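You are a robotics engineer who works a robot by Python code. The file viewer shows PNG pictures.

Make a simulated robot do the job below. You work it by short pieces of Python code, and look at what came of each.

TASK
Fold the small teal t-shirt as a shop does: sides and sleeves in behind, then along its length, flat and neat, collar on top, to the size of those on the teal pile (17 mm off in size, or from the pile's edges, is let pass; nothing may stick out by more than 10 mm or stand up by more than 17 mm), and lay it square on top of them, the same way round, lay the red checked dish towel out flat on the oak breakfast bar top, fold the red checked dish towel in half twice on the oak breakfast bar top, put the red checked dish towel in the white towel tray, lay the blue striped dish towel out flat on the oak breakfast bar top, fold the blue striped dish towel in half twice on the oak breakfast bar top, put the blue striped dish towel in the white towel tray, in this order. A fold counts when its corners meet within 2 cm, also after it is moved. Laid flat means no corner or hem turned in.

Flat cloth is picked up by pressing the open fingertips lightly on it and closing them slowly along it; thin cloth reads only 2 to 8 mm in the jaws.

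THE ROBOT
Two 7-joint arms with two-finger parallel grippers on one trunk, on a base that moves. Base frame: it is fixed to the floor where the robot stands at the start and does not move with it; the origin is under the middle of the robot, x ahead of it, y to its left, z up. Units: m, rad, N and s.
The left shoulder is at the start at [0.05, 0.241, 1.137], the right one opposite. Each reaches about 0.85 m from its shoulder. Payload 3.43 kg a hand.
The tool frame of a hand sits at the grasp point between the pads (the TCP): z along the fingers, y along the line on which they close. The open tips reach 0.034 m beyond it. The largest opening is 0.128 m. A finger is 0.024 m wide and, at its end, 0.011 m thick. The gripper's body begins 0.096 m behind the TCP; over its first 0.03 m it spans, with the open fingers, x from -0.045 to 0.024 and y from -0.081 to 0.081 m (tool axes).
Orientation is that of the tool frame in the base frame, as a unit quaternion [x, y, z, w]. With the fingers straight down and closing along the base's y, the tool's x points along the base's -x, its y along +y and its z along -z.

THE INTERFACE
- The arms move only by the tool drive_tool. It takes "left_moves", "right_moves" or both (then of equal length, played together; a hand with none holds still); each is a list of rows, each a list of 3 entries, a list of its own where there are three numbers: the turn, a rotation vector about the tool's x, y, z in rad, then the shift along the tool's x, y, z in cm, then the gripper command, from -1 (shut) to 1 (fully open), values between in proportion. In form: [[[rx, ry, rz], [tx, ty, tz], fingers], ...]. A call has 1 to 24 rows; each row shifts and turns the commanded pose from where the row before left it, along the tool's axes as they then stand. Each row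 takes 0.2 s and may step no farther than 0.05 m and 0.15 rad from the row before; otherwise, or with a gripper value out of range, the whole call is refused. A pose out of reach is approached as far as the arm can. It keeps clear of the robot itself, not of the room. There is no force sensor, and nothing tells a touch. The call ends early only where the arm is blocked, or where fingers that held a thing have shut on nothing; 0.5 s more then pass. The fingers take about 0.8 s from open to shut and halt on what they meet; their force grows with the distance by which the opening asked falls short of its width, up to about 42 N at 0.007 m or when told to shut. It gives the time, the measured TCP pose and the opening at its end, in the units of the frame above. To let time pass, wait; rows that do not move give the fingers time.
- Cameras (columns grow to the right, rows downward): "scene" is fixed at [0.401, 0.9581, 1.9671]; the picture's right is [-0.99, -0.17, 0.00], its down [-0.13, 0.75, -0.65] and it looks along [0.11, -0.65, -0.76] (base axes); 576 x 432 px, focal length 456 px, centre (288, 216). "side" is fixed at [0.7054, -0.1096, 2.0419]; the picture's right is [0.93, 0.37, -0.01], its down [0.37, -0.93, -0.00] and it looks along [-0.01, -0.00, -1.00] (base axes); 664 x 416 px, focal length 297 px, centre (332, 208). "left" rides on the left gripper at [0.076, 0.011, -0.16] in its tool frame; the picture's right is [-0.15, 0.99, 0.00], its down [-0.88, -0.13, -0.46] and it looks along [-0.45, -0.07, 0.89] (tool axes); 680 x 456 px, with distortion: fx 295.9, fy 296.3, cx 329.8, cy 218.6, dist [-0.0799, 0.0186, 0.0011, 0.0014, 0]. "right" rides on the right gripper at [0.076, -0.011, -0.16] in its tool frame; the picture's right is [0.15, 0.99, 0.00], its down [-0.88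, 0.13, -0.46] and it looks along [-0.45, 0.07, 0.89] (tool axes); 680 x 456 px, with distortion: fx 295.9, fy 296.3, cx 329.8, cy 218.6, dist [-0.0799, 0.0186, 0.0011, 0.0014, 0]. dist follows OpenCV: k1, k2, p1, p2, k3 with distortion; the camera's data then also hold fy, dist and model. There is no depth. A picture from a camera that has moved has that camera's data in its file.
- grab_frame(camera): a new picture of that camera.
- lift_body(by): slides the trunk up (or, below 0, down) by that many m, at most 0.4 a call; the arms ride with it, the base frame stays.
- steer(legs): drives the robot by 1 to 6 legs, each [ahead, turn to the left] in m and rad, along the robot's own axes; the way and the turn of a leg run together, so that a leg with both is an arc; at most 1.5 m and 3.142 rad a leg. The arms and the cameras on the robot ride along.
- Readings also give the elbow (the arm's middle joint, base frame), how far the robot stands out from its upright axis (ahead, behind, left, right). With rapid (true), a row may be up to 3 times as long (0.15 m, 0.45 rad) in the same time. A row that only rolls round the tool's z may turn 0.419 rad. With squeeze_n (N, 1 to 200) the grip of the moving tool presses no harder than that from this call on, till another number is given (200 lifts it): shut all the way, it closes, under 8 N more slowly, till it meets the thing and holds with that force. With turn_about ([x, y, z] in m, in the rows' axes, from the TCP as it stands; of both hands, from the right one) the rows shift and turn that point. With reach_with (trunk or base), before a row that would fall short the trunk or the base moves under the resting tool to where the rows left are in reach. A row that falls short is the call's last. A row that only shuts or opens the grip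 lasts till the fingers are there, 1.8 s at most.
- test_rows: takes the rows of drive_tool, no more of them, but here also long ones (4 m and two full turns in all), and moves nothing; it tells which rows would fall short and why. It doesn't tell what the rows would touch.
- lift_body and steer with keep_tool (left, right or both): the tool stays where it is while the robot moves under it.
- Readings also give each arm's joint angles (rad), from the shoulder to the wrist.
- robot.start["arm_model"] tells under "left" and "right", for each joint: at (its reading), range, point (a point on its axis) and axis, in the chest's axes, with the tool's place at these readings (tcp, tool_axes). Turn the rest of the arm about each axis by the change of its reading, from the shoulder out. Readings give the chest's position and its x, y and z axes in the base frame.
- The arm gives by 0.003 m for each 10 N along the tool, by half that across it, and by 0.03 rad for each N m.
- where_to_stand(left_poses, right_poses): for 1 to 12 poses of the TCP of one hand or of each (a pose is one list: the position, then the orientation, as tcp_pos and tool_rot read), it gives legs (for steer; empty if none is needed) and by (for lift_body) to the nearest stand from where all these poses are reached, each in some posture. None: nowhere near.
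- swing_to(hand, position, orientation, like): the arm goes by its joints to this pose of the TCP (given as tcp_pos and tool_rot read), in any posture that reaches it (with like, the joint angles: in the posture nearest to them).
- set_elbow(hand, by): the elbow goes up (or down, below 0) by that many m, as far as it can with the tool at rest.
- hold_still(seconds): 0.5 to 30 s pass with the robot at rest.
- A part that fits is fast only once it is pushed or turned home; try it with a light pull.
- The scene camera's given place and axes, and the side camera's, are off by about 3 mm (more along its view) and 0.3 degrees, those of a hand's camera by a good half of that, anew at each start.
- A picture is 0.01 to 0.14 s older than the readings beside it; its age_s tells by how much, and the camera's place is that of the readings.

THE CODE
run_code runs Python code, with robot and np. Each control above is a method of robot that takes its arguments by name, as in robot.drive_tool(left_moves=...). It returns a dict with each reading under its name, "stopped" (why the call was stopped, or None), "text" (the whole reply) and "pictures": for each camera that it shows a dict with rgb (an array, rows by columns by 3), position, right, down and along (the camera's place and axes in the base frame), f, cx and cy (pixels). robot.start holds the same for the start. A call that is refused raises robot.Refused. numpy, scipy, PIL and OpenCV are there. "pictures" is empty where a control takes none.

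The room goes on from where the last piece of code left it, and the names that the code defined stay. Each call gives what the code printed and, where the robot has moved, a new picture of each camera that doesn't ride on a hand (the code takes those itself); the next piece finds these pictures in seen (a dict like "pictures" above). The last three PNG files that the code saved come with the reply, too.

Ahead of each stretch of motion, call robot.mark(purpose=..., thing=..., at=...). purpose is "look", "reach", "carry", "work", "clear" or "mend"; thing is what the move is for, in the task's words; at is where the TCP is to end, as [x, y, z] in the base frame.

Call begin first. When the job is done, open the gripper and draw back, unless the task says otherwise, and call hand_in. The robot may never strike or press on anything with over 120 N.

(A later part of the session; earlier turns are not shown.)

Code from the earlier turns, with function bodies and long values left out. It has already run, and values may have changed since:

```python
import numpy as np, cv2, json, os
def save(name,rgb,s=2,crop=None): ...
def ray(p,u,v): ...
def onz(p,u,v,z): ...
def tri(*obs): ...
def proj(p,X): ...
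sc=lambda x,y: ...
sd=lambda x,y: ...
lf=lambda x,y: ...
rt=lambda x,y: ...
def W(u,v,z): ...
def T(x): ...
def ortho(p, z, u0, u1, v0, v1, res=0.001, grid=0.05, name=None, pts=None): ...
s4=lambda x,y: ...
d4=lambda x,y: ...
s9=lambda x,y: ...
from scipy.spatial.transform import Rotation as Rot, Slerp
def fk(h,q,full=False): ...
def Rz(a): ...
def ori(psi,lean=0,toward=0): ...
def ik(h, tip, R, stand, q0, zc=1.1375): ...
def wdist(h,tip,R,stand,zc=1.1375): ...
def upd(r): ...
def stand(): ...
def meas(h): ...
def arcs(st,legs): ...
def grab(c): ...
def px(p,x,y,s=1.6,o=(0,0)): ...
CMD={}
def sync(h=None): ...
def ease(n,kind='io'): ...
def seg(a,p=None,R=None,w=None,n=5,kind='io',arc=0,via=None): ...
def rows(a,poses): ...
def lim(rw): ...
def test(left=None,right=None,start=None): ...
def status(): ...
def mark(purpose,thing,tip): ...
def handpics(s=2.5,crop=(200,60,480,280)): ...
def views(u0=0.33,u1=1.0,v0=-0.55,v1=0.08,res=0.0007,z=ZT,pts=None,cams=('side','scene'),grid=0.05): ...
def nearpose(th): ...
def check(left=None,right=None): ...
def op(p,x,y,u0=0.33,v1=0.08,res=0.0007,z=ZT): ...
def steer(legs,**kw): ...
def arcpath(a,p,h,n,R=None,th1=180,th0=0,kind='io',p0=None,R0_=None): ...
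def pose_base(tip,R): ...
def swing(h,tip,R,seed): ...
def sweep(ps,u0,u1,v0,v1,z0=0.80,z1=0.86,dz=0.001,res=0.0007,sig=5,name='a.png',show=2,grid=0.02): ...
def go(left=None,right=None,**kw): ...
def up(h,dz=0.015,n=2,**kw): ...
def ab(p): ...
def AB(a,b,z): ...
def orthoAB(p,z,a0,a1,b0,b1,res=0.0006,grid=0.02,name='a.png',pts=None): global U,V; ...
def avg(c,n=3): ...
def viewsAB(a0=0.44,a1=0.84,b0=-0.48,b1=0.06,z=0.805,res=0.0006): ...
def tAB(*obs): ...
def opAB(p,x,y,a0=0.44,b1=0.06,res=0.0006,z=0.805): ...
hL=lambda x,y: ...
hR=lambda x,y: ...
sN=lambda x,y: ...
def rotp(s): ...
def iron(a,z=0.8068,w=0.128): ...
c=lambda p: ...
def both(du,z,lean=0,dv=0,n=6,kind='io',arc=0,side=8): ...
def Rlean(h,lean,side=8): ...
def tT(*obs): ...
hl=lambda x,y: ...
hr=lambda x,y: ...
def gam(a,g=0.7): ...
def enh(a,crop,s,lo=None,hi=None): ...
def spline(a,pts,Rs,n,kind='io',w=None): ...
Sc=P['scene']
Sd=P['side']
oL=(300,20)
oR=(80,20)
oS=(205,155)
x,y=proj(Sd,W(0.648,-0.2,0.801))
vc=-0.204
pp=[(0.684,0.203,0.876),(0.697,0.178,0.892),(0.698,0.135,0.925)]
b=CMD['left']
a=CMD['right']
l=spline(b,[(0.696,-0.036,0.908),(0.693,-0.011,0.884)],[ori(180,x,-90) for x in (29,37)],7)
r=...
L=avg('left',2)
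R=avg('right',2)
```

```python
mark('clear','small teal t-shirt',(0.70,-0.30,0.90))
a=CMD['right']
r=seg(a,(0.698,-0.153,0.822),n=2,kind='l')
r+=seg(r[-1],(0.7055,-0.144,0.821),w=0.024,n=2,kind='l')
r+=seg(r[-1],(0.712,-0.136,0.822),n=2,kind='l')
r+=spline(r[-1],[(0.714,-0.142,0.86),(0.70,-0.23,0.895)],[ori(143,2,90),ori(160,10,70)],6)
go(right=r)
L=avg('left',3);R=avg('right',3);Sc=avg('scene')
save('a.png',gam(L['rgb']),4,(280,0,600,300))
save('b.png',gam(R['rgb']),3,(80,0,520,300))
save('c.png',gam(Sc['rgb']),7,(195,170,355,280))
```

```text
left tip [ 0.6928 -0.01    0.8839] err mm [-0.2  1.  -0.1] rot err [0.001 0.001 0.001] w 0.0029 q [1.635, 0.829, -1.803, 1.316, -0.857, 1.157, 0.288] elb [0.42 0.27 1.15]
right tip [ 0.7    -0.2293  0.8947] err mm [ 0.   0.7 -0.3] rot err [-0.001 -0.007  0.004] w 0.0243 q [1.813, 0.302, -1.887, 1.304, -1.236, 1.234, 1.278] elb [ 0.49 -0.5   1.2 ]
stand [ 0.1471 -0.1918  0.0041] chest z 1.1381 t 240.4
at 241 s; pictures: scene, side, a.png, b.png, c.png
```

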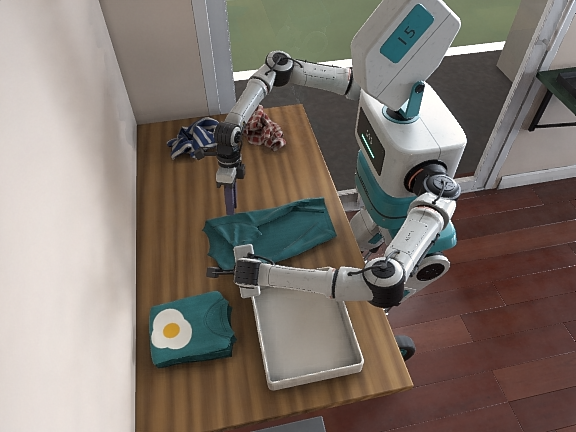

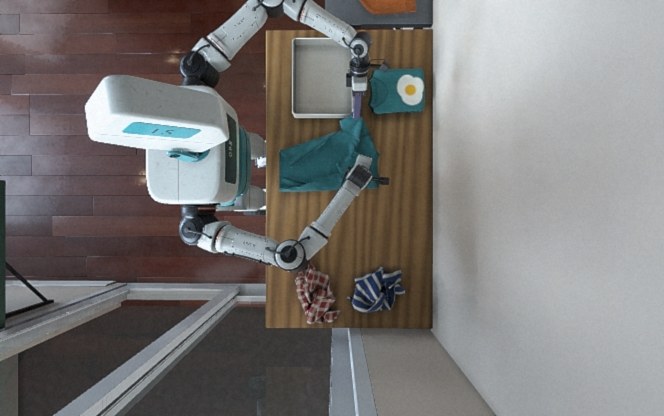

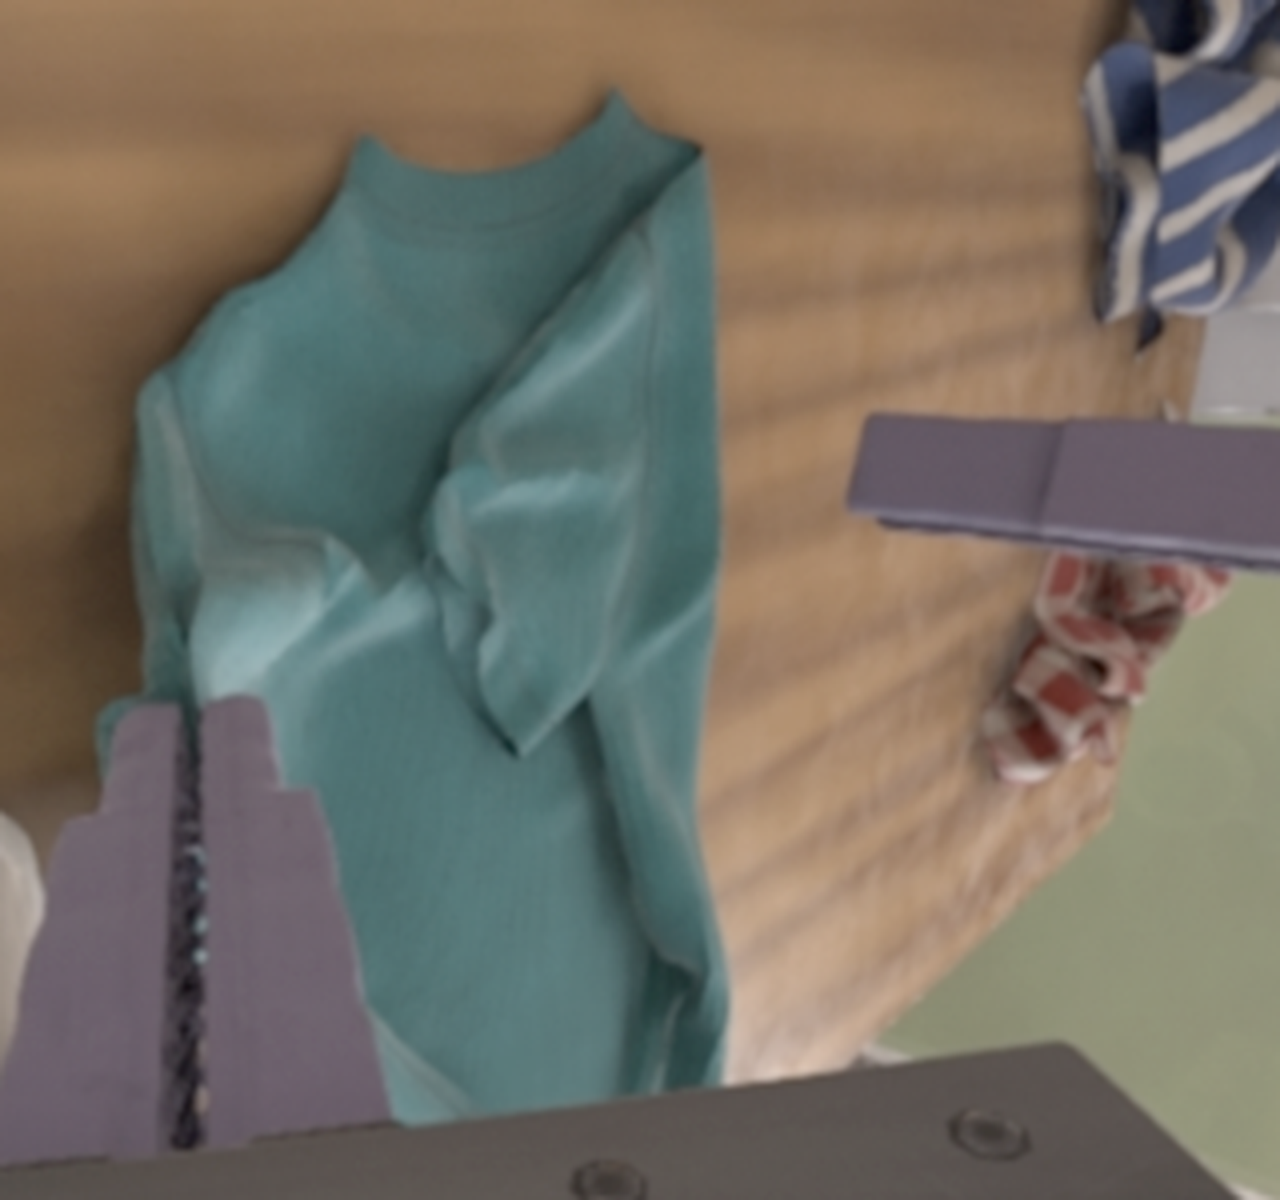

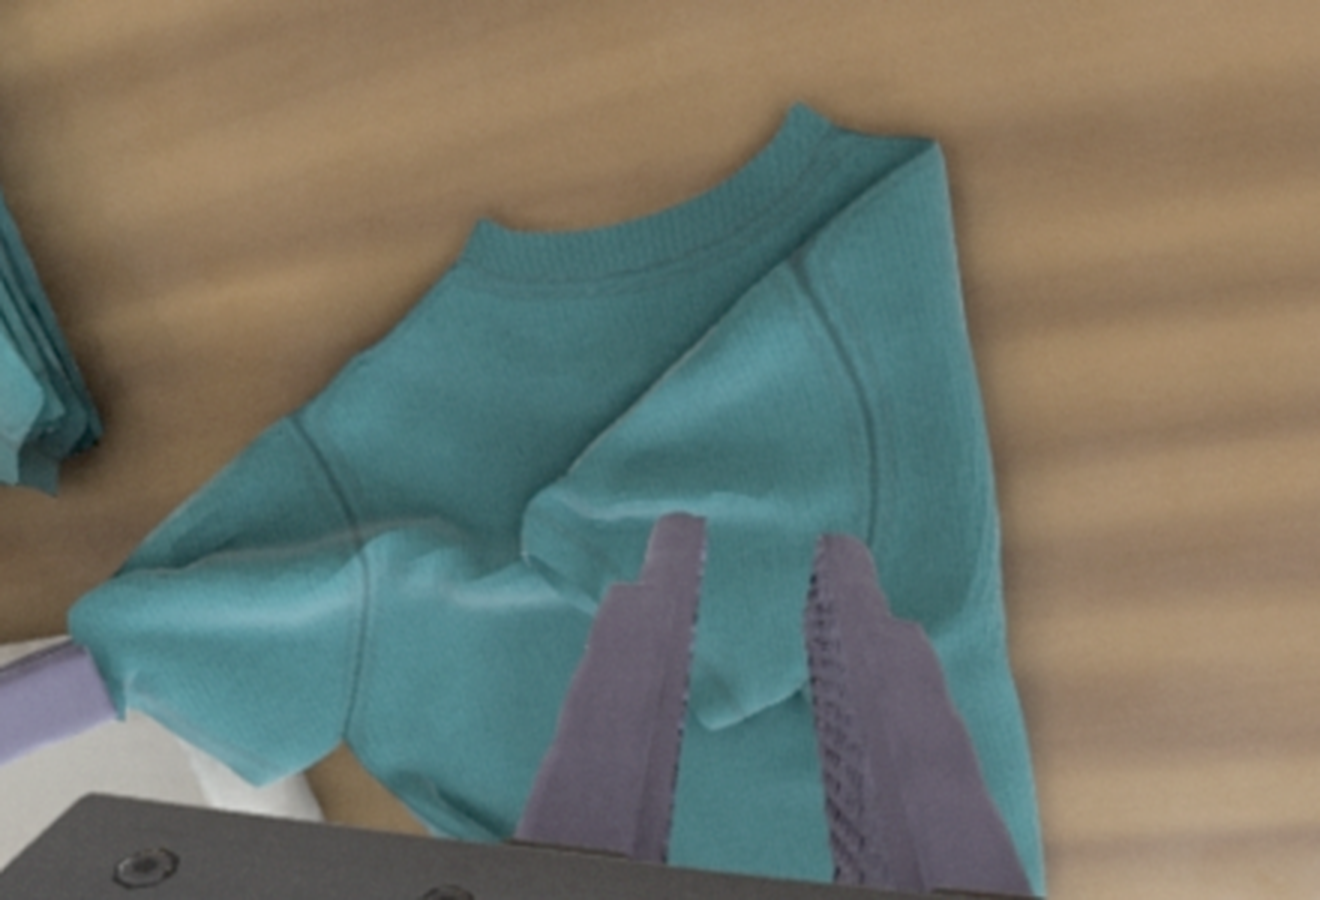

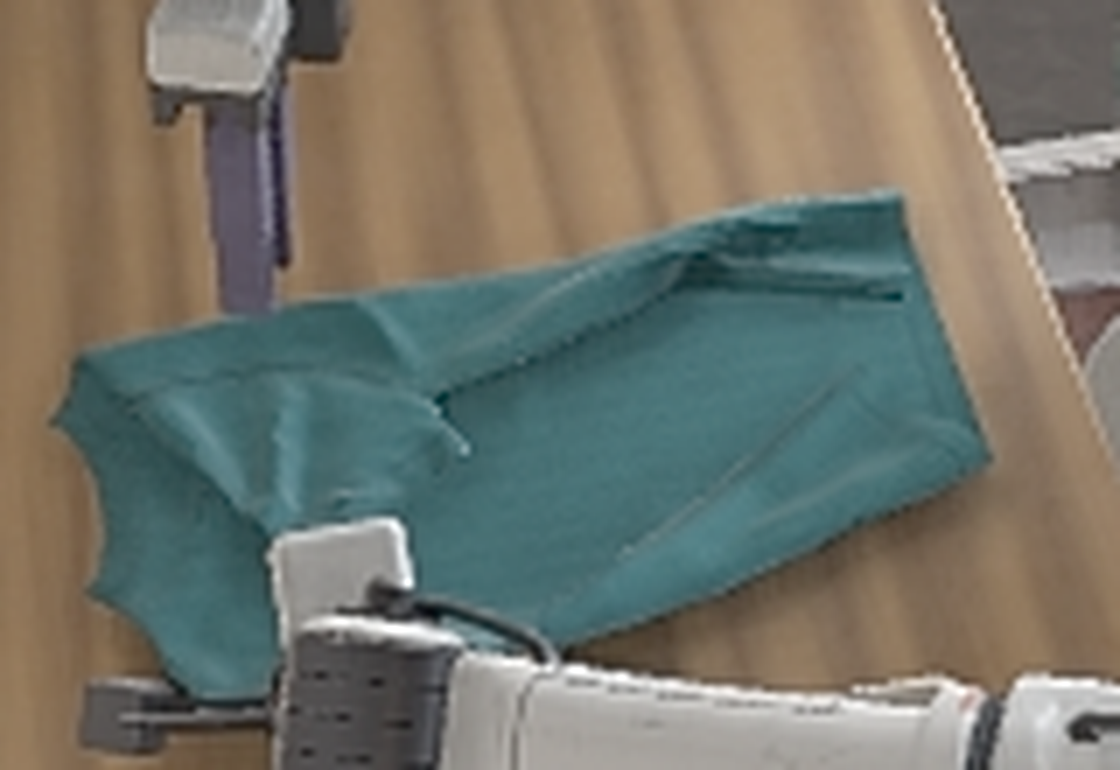

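```python
ortho(R,0.806,0.58,0.84,-0.30,0.0,0.0003,0.02,name='a.png')
oL=(280,0);oR=(80,0)
for nm,a_,b_ in [('ridge at seam',(328,540),(365,545)),('far tip',(425,545),(525,550)),('near sh',(160,372),(293,415)),('ridge2',(415,590),(500,598)),('neck near',(365,137),(484,220)),('neck far',(615,90),(800,103)),('far fold corner',(700,147),(937,143))]:
    print(nm,tT(px(L,*a_,4,oL),px(R,*b_,3,oR)))
```

```text
ridge at seam (array([ 0.7086, -0.0884,  0.8351]), [0.0013, 0.0013])
far tip (array([ 0.6948, -0.1366,  0.8193]), [0.0015, 0.0015])
near sh (array([ 0.7519, -0.0625,  0.8141]), [0.0001, 0.0001])
ridge2 (array([ 0.6836, -0.1261,  0.8256]), [0.0038, 0.0038])
neck near (array([ 0.7967, -0.1448,  0.8   ]), [0.0001, 0.0001])
neck far (array([ 0.8057, -0.2488,  0.8002]), [0.0006, 0.0006])
far fold corner (array([ 0.7877, -0.285 ,  0.8055]), [0.0001, 0.0001])
at 241 s; pictures: a.png
```

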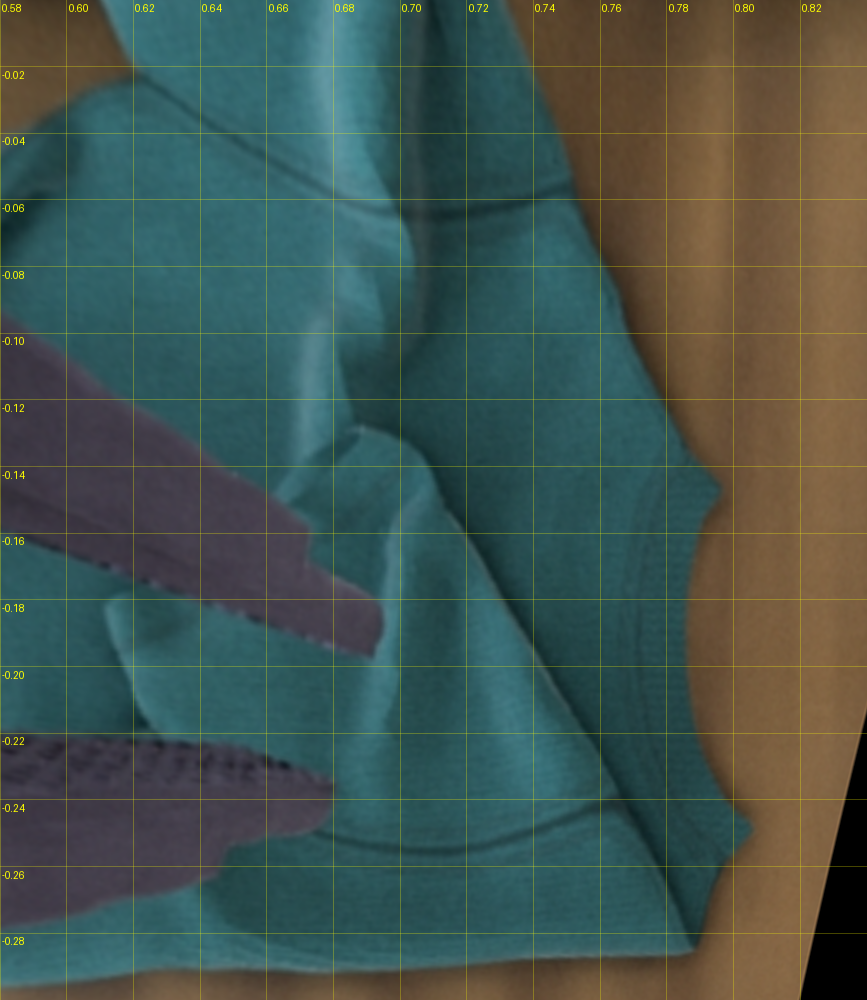

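```python
mark('work','small teal t-shirt',(0.692,-0.110,0.8012))
a=CMD['right']
r=spline(a,[(0.688,-0.15,0.885),(0.686,-0.110,0.845)],[ori(115,4,70),ori(90,0,0)],7,kind='i',w=[0.05,0.056])
r+=seg(r[-1],(0.686,-0.110,0.8012),n=4,kind='o')
r+=seg(r[-1],(0.695,-0.110,0.8012),w=0.080,n=4,kind='l')
r+=[r[-1]]
r+=seg(r[-1],(0.695,-0.112,0.85),n=3,kind='i')
r+=seg(r[-1],(0.66,-0.24,0.90),ori(120,8,60),0.04,n=5,kind='o')
go(right=r)
L=avg('left',3);R=avg('right',3);Sc=avg('scene')
save('a.png',gam(L['rgb']),4,(280,0,600,300))
save('c.png',gam(Sc['rgb']),7,(195,170,355,280))
ortho(avg('side'),0.801,0.30,0.90,-0.47,0.05,0.0006,name='b.png');
```

```text
left tip [ 0.6927 -0.0103  0.8839] err mm [-0.3  0.7 -0.1] rot err [0.001 0.001 0.001] w 0.0029 q [1.634, 0.829, -1.803, 1.316, -0.857, 1.155, 0.288] elb [0.42 0.27 1.15]
right tip [ 0.6602 -0.2393  0.9005] err mm [0.2 0.7 0.5] rot err [0.004 0.    0.003] w 0.0403 q [1.925, 0.349, -1.979, 1.511, -1.21, 1.182, 2.094] elb [ 0.48 -0.52  1.23]
stand [ 0.1471 -0.1918  0.0041] chest z 1.1385 t 247.5
at 247 s; pictures: scene, side, a.png, c.png, b.png
```

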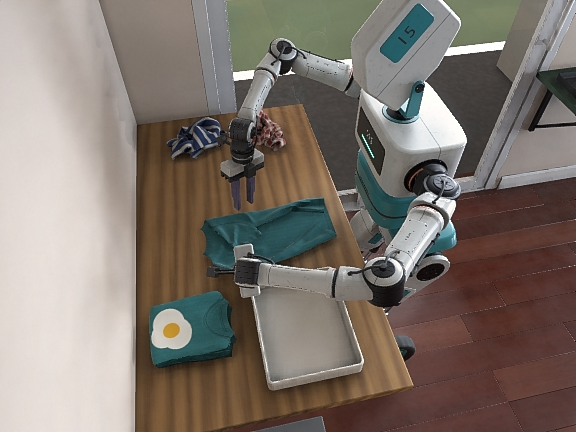

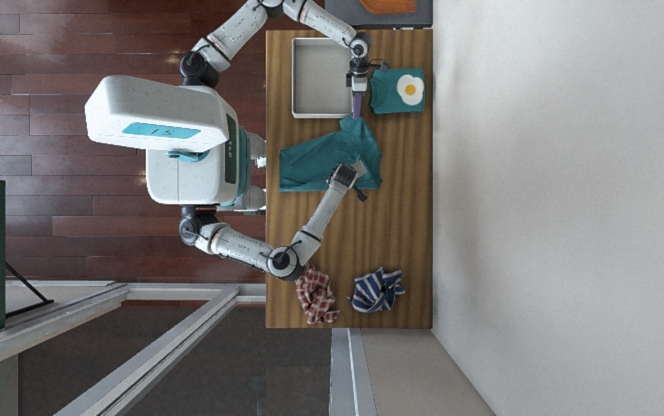

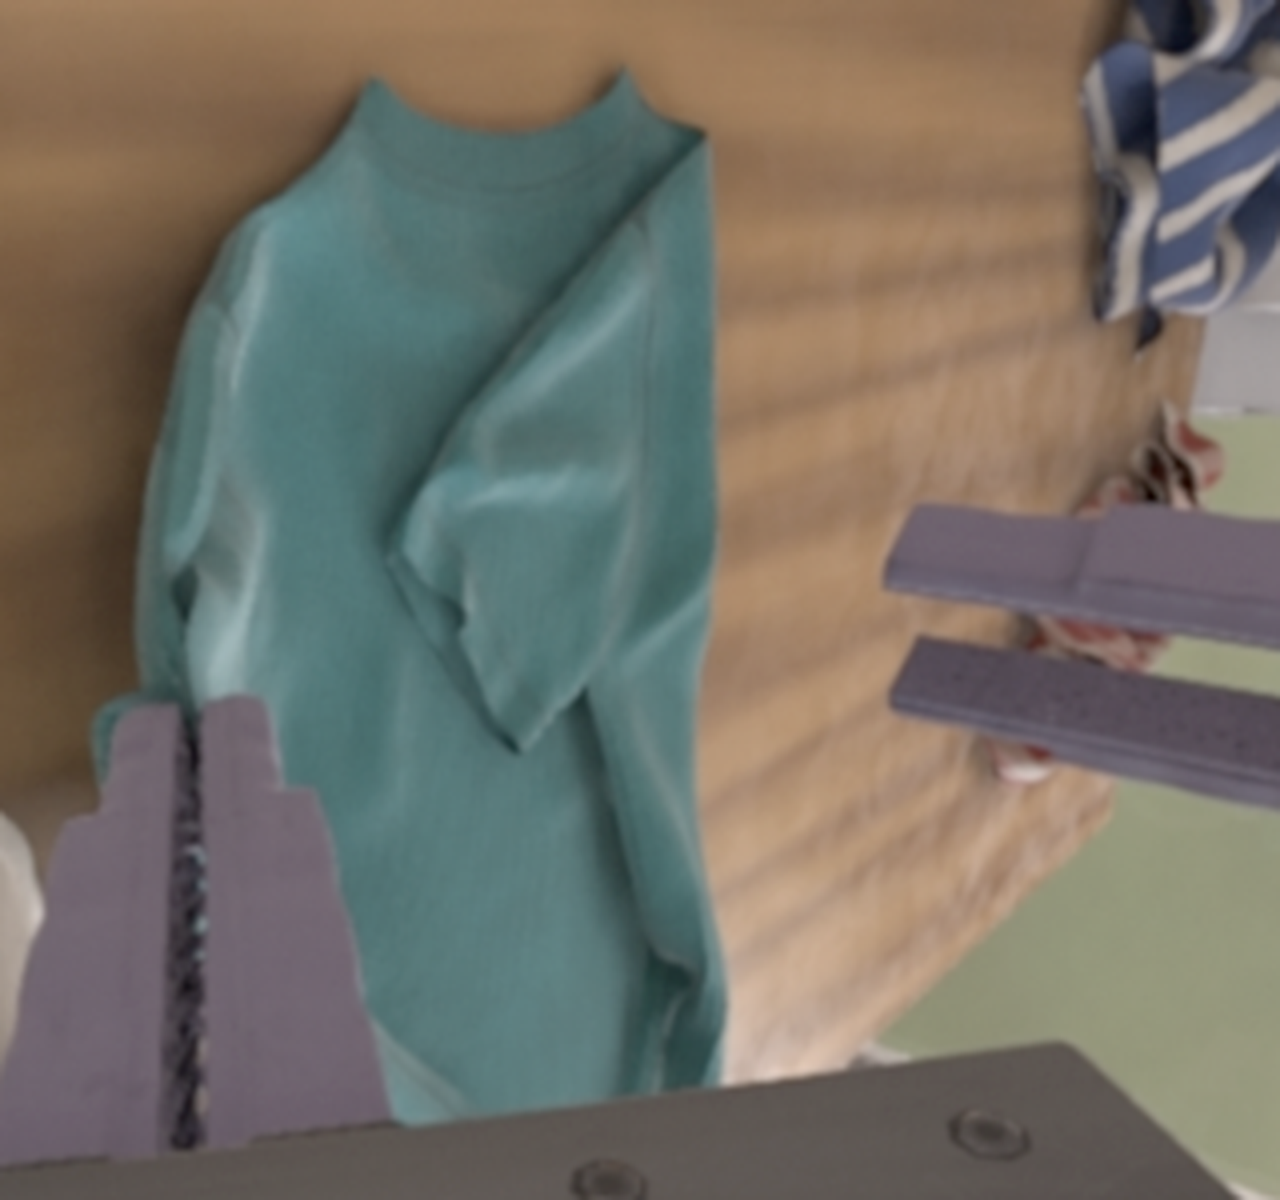

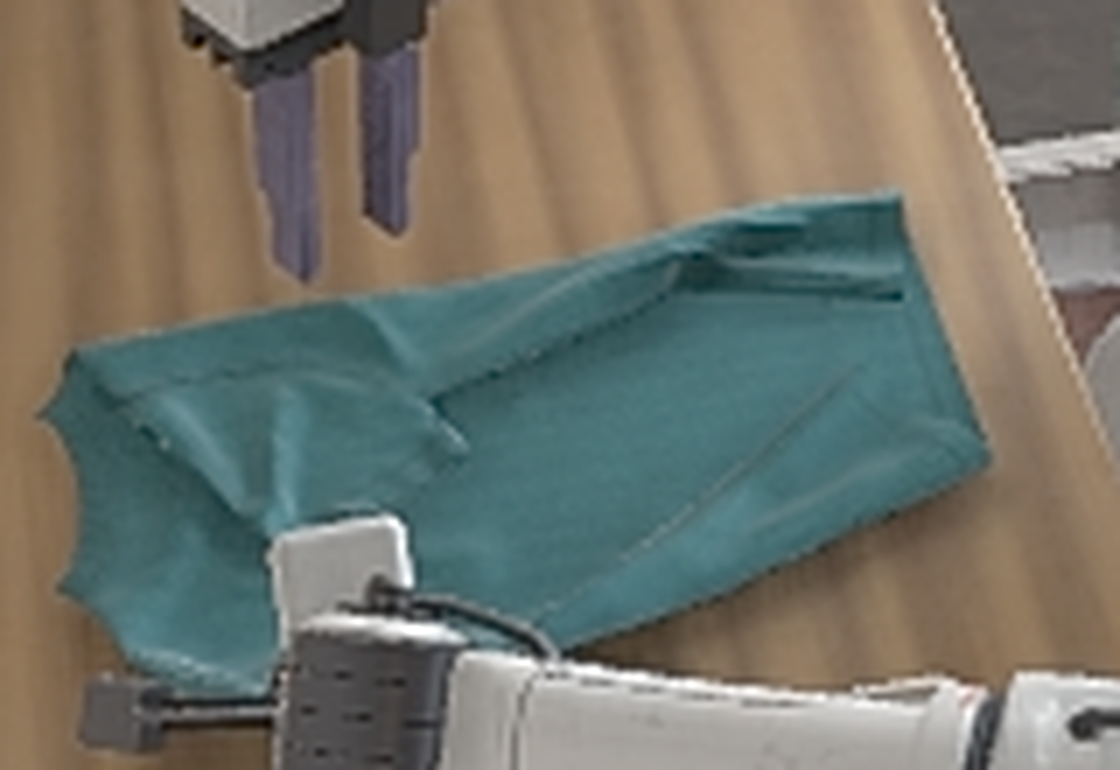

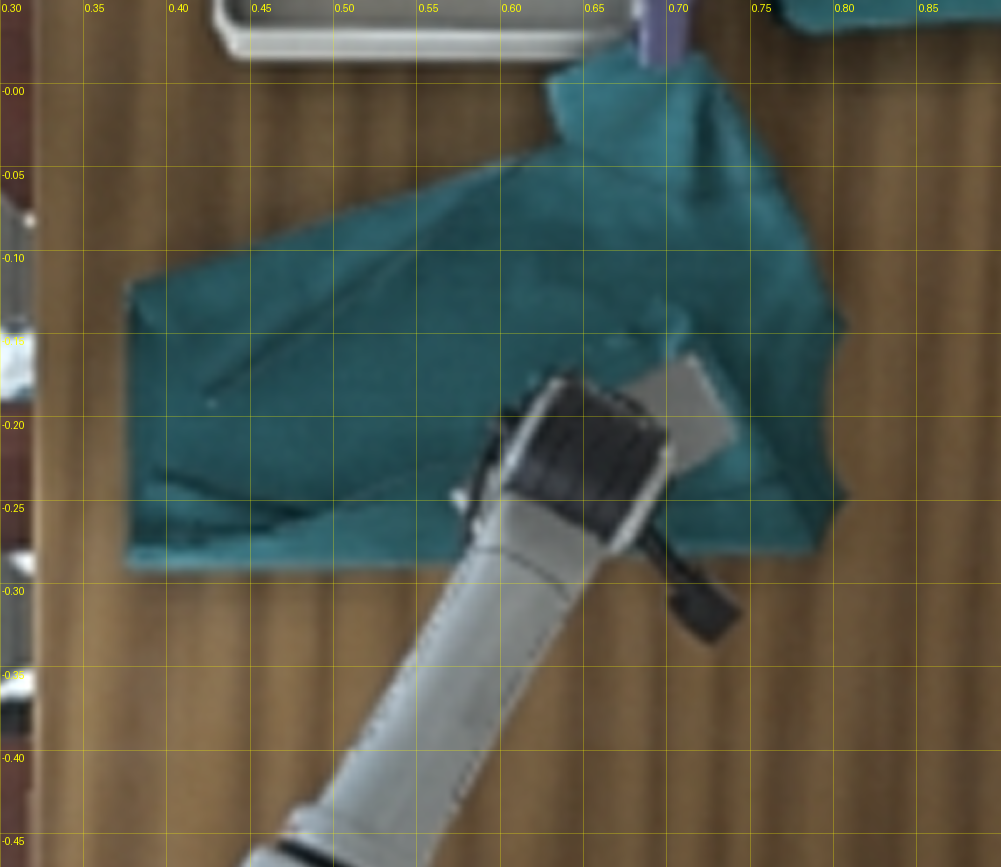

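```python
a=CMD['right']
for lean in (0,8,15):
    r=seg(a,(0.428,-0.183,0.845),ori(128,lean,200),0.032,n=8,arc=0.015)
    r2=r+seg(r[-1],(0.428,-0.183,0.804),n=2)
    r2+=seg(r2[-1],(0.39,-0.186,0.83),ori(92,lean,180),n=4)
    print(lean,check(right=r2))
```

```text
0 right hand would fall short: row 13, 14 (row 13: the arm would meet the robot's body; short by 0.009 m and 0.122 rad; another posture of the arm reaches the last pose; with reach_with the robot looks for a place from which the rows are in reach)
8 every row is in reach
15 every row is in reach
at 247 s; pictures: scene, side
```

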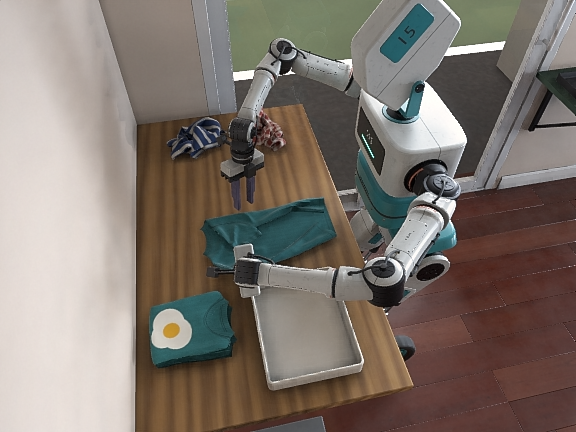

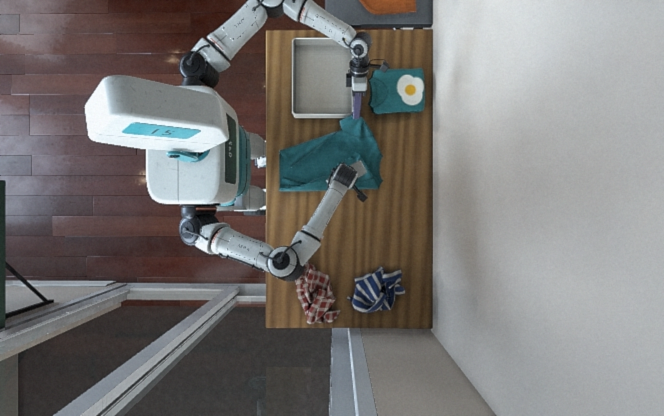

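```python
mark('reach','small teal t-shirt',(0.428,-0.183,0.804))
a=CMD['right']
r=seg(a,(0.432,-0.180,0.848),ori(128,2,200),0.034,n=8,arc=0.012)
go(right=r)
R=avg('right',4)
save('a.png',gam(R['rgb']),2.2,(0,0,680,330))
ortho(R,0.806,0.34,0.58,-0.32,-0.08,0.00025,0.02,name='b.png');
```

```text
left tip [ 0.6927 -0.0104  0.884 ] err mm [-0.3  0.6  0. ] rot err [0.001 0.001 0.001] w 0.0029 q [1.637, 0.829, -1.801, 1.316, -0.857, 1.159, 0.29] elb [0.42 0.27 1.15]
right tip [ 0.4319 -0.1799  0.8474] err mm [-0.1  0.1 -0.6] rot err [-0.002 -0.005  0.001] w 0.0342 q [2.004, 0.087, -1.988, 2.051, -1.283, 1.065, 2.697] elb [ 0.48 -0.44  1.26]
stand [ 0.1471 -0.1918  0.0041] chest z 1.1369 t 250.0
at 250 s; pictures: scene, side, a.png, b.png
```

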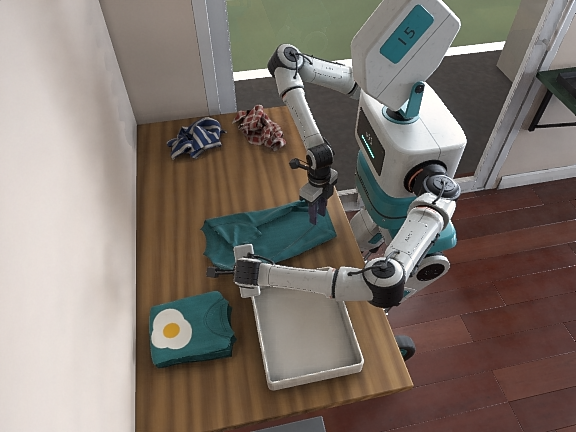

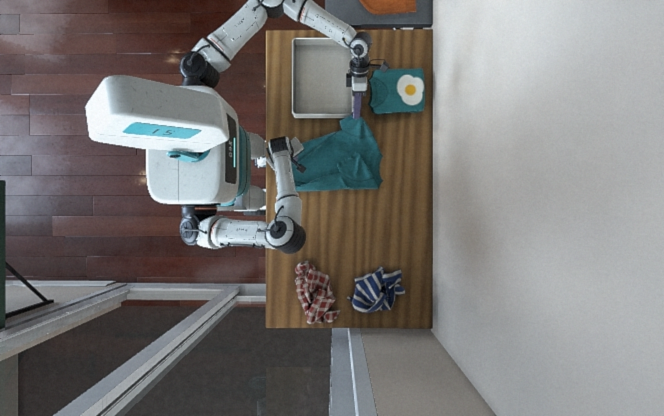

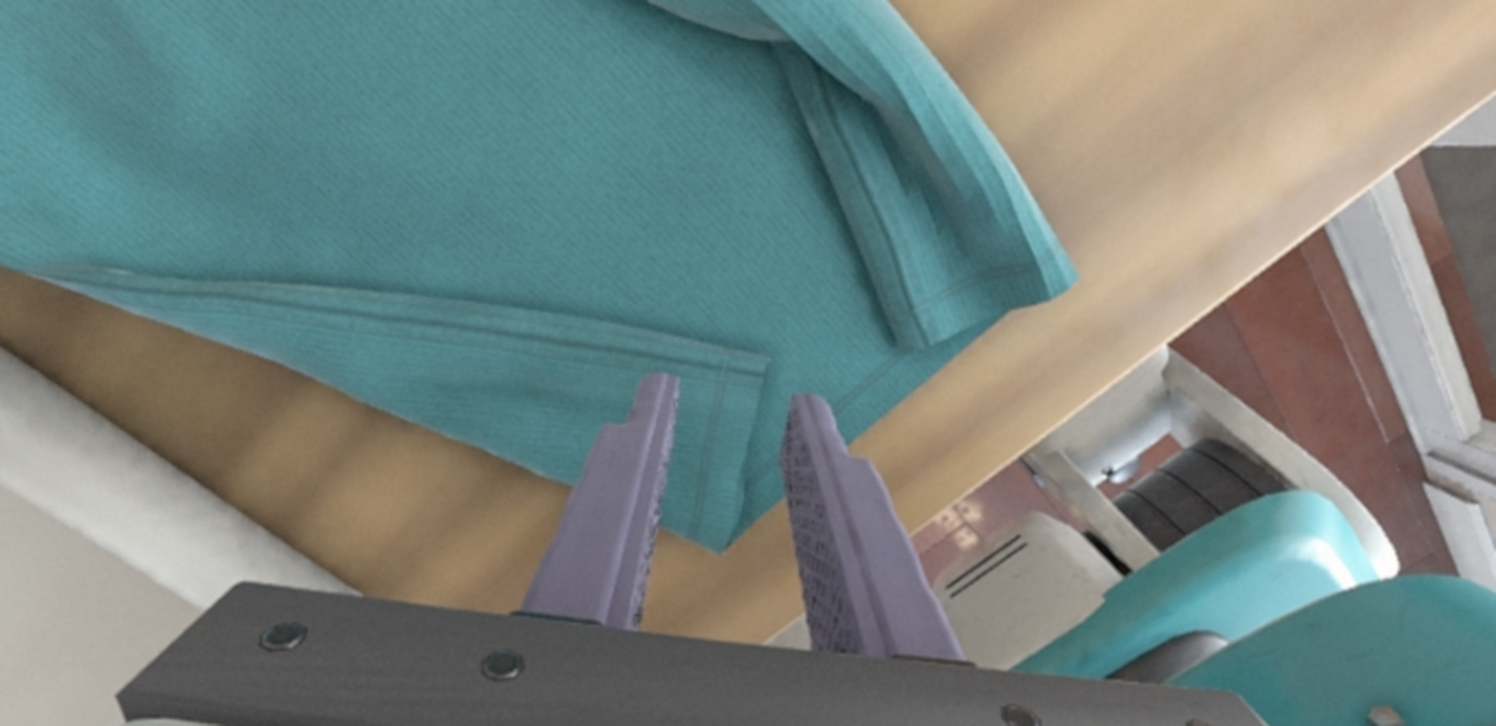

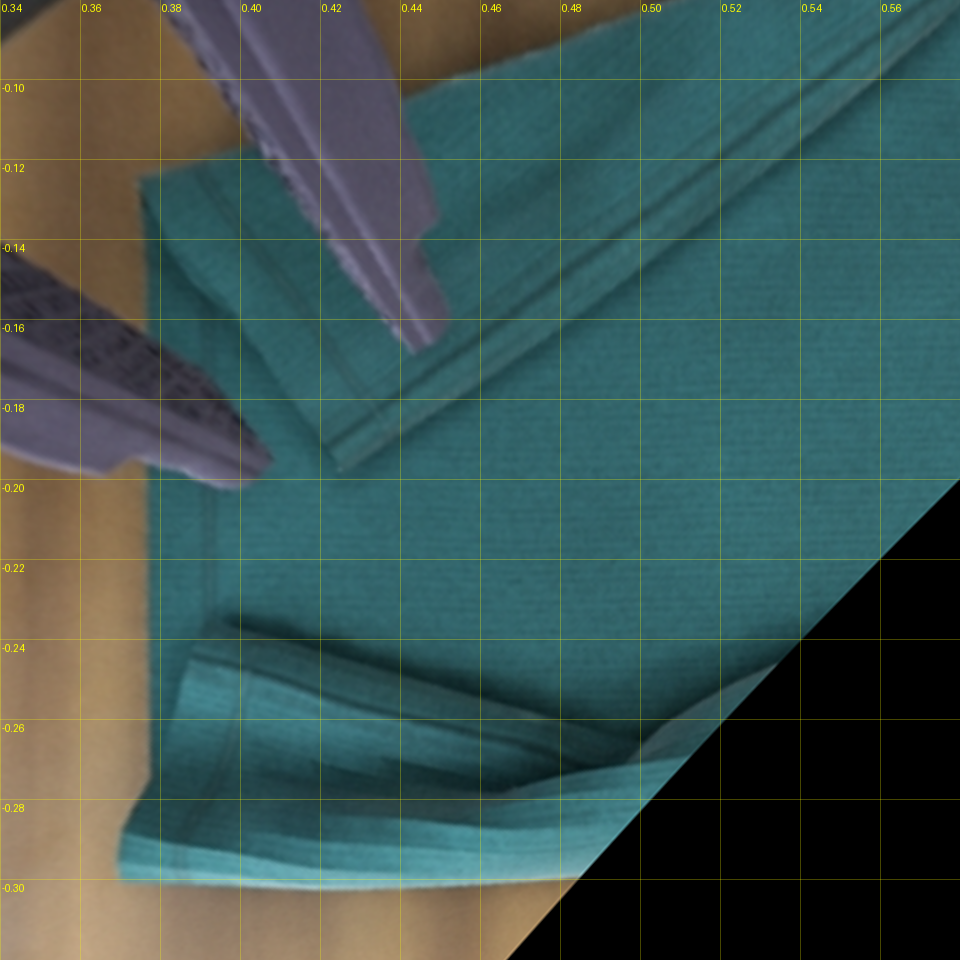

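```python
status()
a=CMD['right']
r=seg(a,(0.4253,-0.1795,0.8042),ori(126,0,0),0.028,n=4,kind='io')
r+=seg(r[-1],(0.4335,-0.1735,0.8042),w=0.0,n=5,kind='l')
r+=[(r[-1][0]+[0,0,0.0002],r[-1][1],0.0),(r[-1][0]+[0,0,0.0004],r[-1][1],0.0)]
r+=seg(r[-1],(0.428,-0.163,0.835),ori(120,5,180),n=3)
go(right=r)
R=avg('right',4);Sc=avg('scene')
save('a.png',gam(R['rgb']),2.2,(0,0,680,330))
save('c.png',gam(Sc['rgb']),7,(195,170,355,280))
```

```text
left tip [ 0.6927 -0.0104  0.884 ] err mm [-0.3  0.6  0. ] rot err [0.001 0.001 0.001] w 0.0029 q [1.637, 0.829, -1.801, 1.316, -0.857, 1.159, 0.29] elb [0.42 0.27 1.15]
right tip [ 0.4319 -0.1799  0.8474] err mm [-0.1  0.1 -0.6] rot err [-0.002 -0.005  0.001] w 0.0342 q [2.004, 0.087, -1.988, 2.051, -1.283, 1.065, 2.697] elb [ 0.48 -0.44  1.26]
stand [ 0.1471 -0.1918  0.0041] chest z 1.1369 t 250.0
left tip [ 0.6927 -0.0104  0.8841] err mm [-0.3  0.6  0.1] rot err [0.001 0.001 0.001] w 0.0029 q [1.637, 0.829, -1.801, 1.316, -0.857, 1.159, 0.29] elb [0.42 0.27 1.15]
right tip [ 0.428  -0.1627  0.8354] err mm [-0.   0.3  0.4] rot err [0.005 0.001 0.003] w 0.0023 q [1.948, 0.054, -1.993, 1.976, -1.246, 1.052, 2.78] elb [ 0.49 -0.43  1.24]
stand [ 0.1471 -0.1918  0.0041] chest z 1.1369 t 253.3
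at 254 s; pictures: scene, side, a.png, c.png
```

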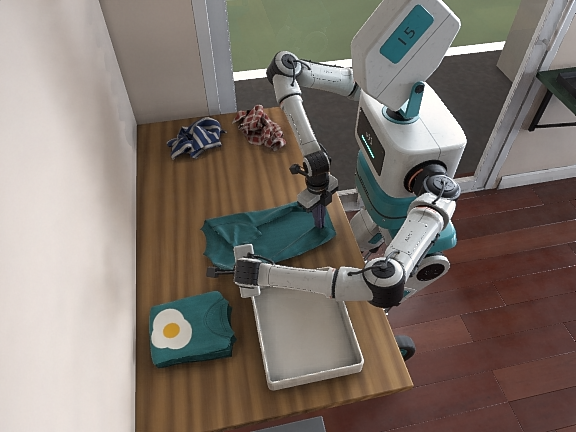

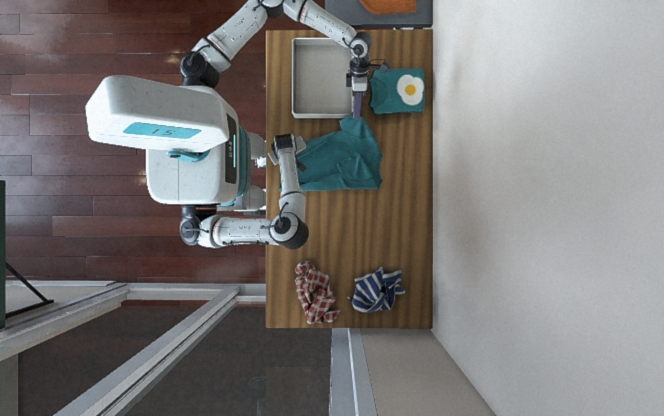

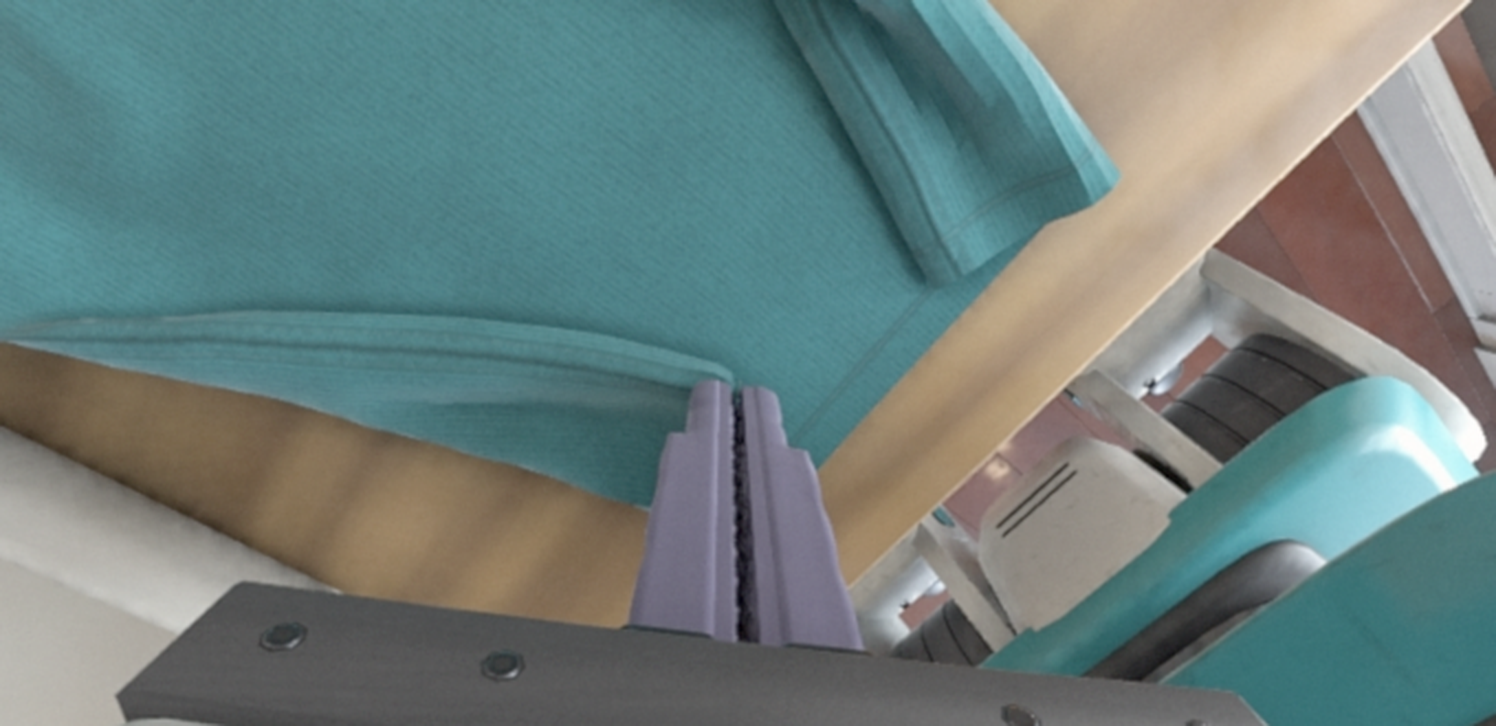

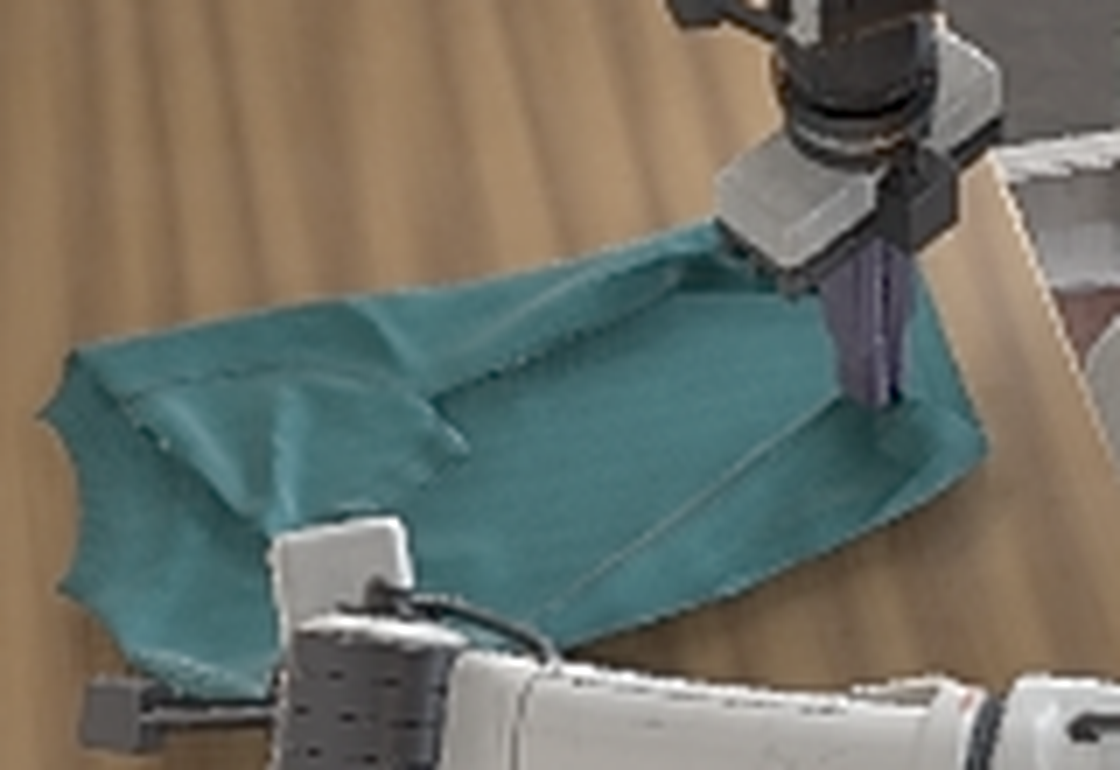

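```python
def knots(a,pts,Rs,n,kind='io',w=None):
    from scipy.interpolate import CubicSpline
    P_=np.array([a[0]]+[np.array(p,float) for p in pts]);d=np.linspace(0,1,len(P_))
    cs=CubicSpline(d,P_,bc_type='natural');sl=Slerp(d,Rot.from_matrix([a[1]]+list(Rs)))
    ws=[a[2]]+(list(w) if w is not None else [a[2]]*len(pts))
    return [(cs(s),sl(s).as_matrix(),float(np.interp(s,d,ws))) for s in np.clip(ease(n,kind),0,1)]
b=CMD['left'];a=CMD['right']
l=knots(b,[(0.699,-0.055,0.920),(0.703,-0.109,0.932),(0.703,-0.168,0.915),(0.703,-0.212,0.878),(0.703,-0.234,0.842)],
        [ori(180,24,-90),ori(186,11,-90),ori(198,3,-90),ori(211,0,0),ori(222,1,90)],14)
r=knots(a,[(0.419,-0.146,0.852),(0.407,-0.136,0.859),(0.401,-0.150,0.851),(0.399,-0.168,0.834),(0.398,-0.179,0.816)],
        [ori(114,7,180),ori(108,10,180),ori(104,10,180),ori(101,10,180),ori(100,10,180)],14)
print(check(l,r))
mark('work','small teal t-shirt',(0.703,-0.234,0.842))
go(l,r)
P=views(0.30,0.90,-0.47,0.05,0.0006)
L=avg('left',2);R=avg('right',2)
save('h.png',gam(np.hstack([L['rgb'][:320,100:560],R['rgb'][:320,0:560]])),1.9)
```

```text
every row is in reach
left tip [ 0.7023 -0.2333  0.8418] err mm [-0.7  0.7 -0.2] rot err [-0.003 -0.001 -0.   ] w 0.0029 q [1.73, -0.22, -2.112, 0.737, -1.037, 1.333, 1.576] elb [ 0.49 -0.03  1.18]
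right tip [ 0.3985 -0.1788  0.8161] err mm [0.5 0.2 0.1] rot err [0.    0.004 0.002] w 0.0021 q [2.075, -0.024, -2.176, 2.025, -1.042, 0.817, 3.011] elb [ 0.47 -0.4   1.28]
stand [ 0.1471 -0.1918  0.0041] chest z 1.1382 t 256.8
at 257 s; pictures: scene, side, a.png, b.png, h.png
```

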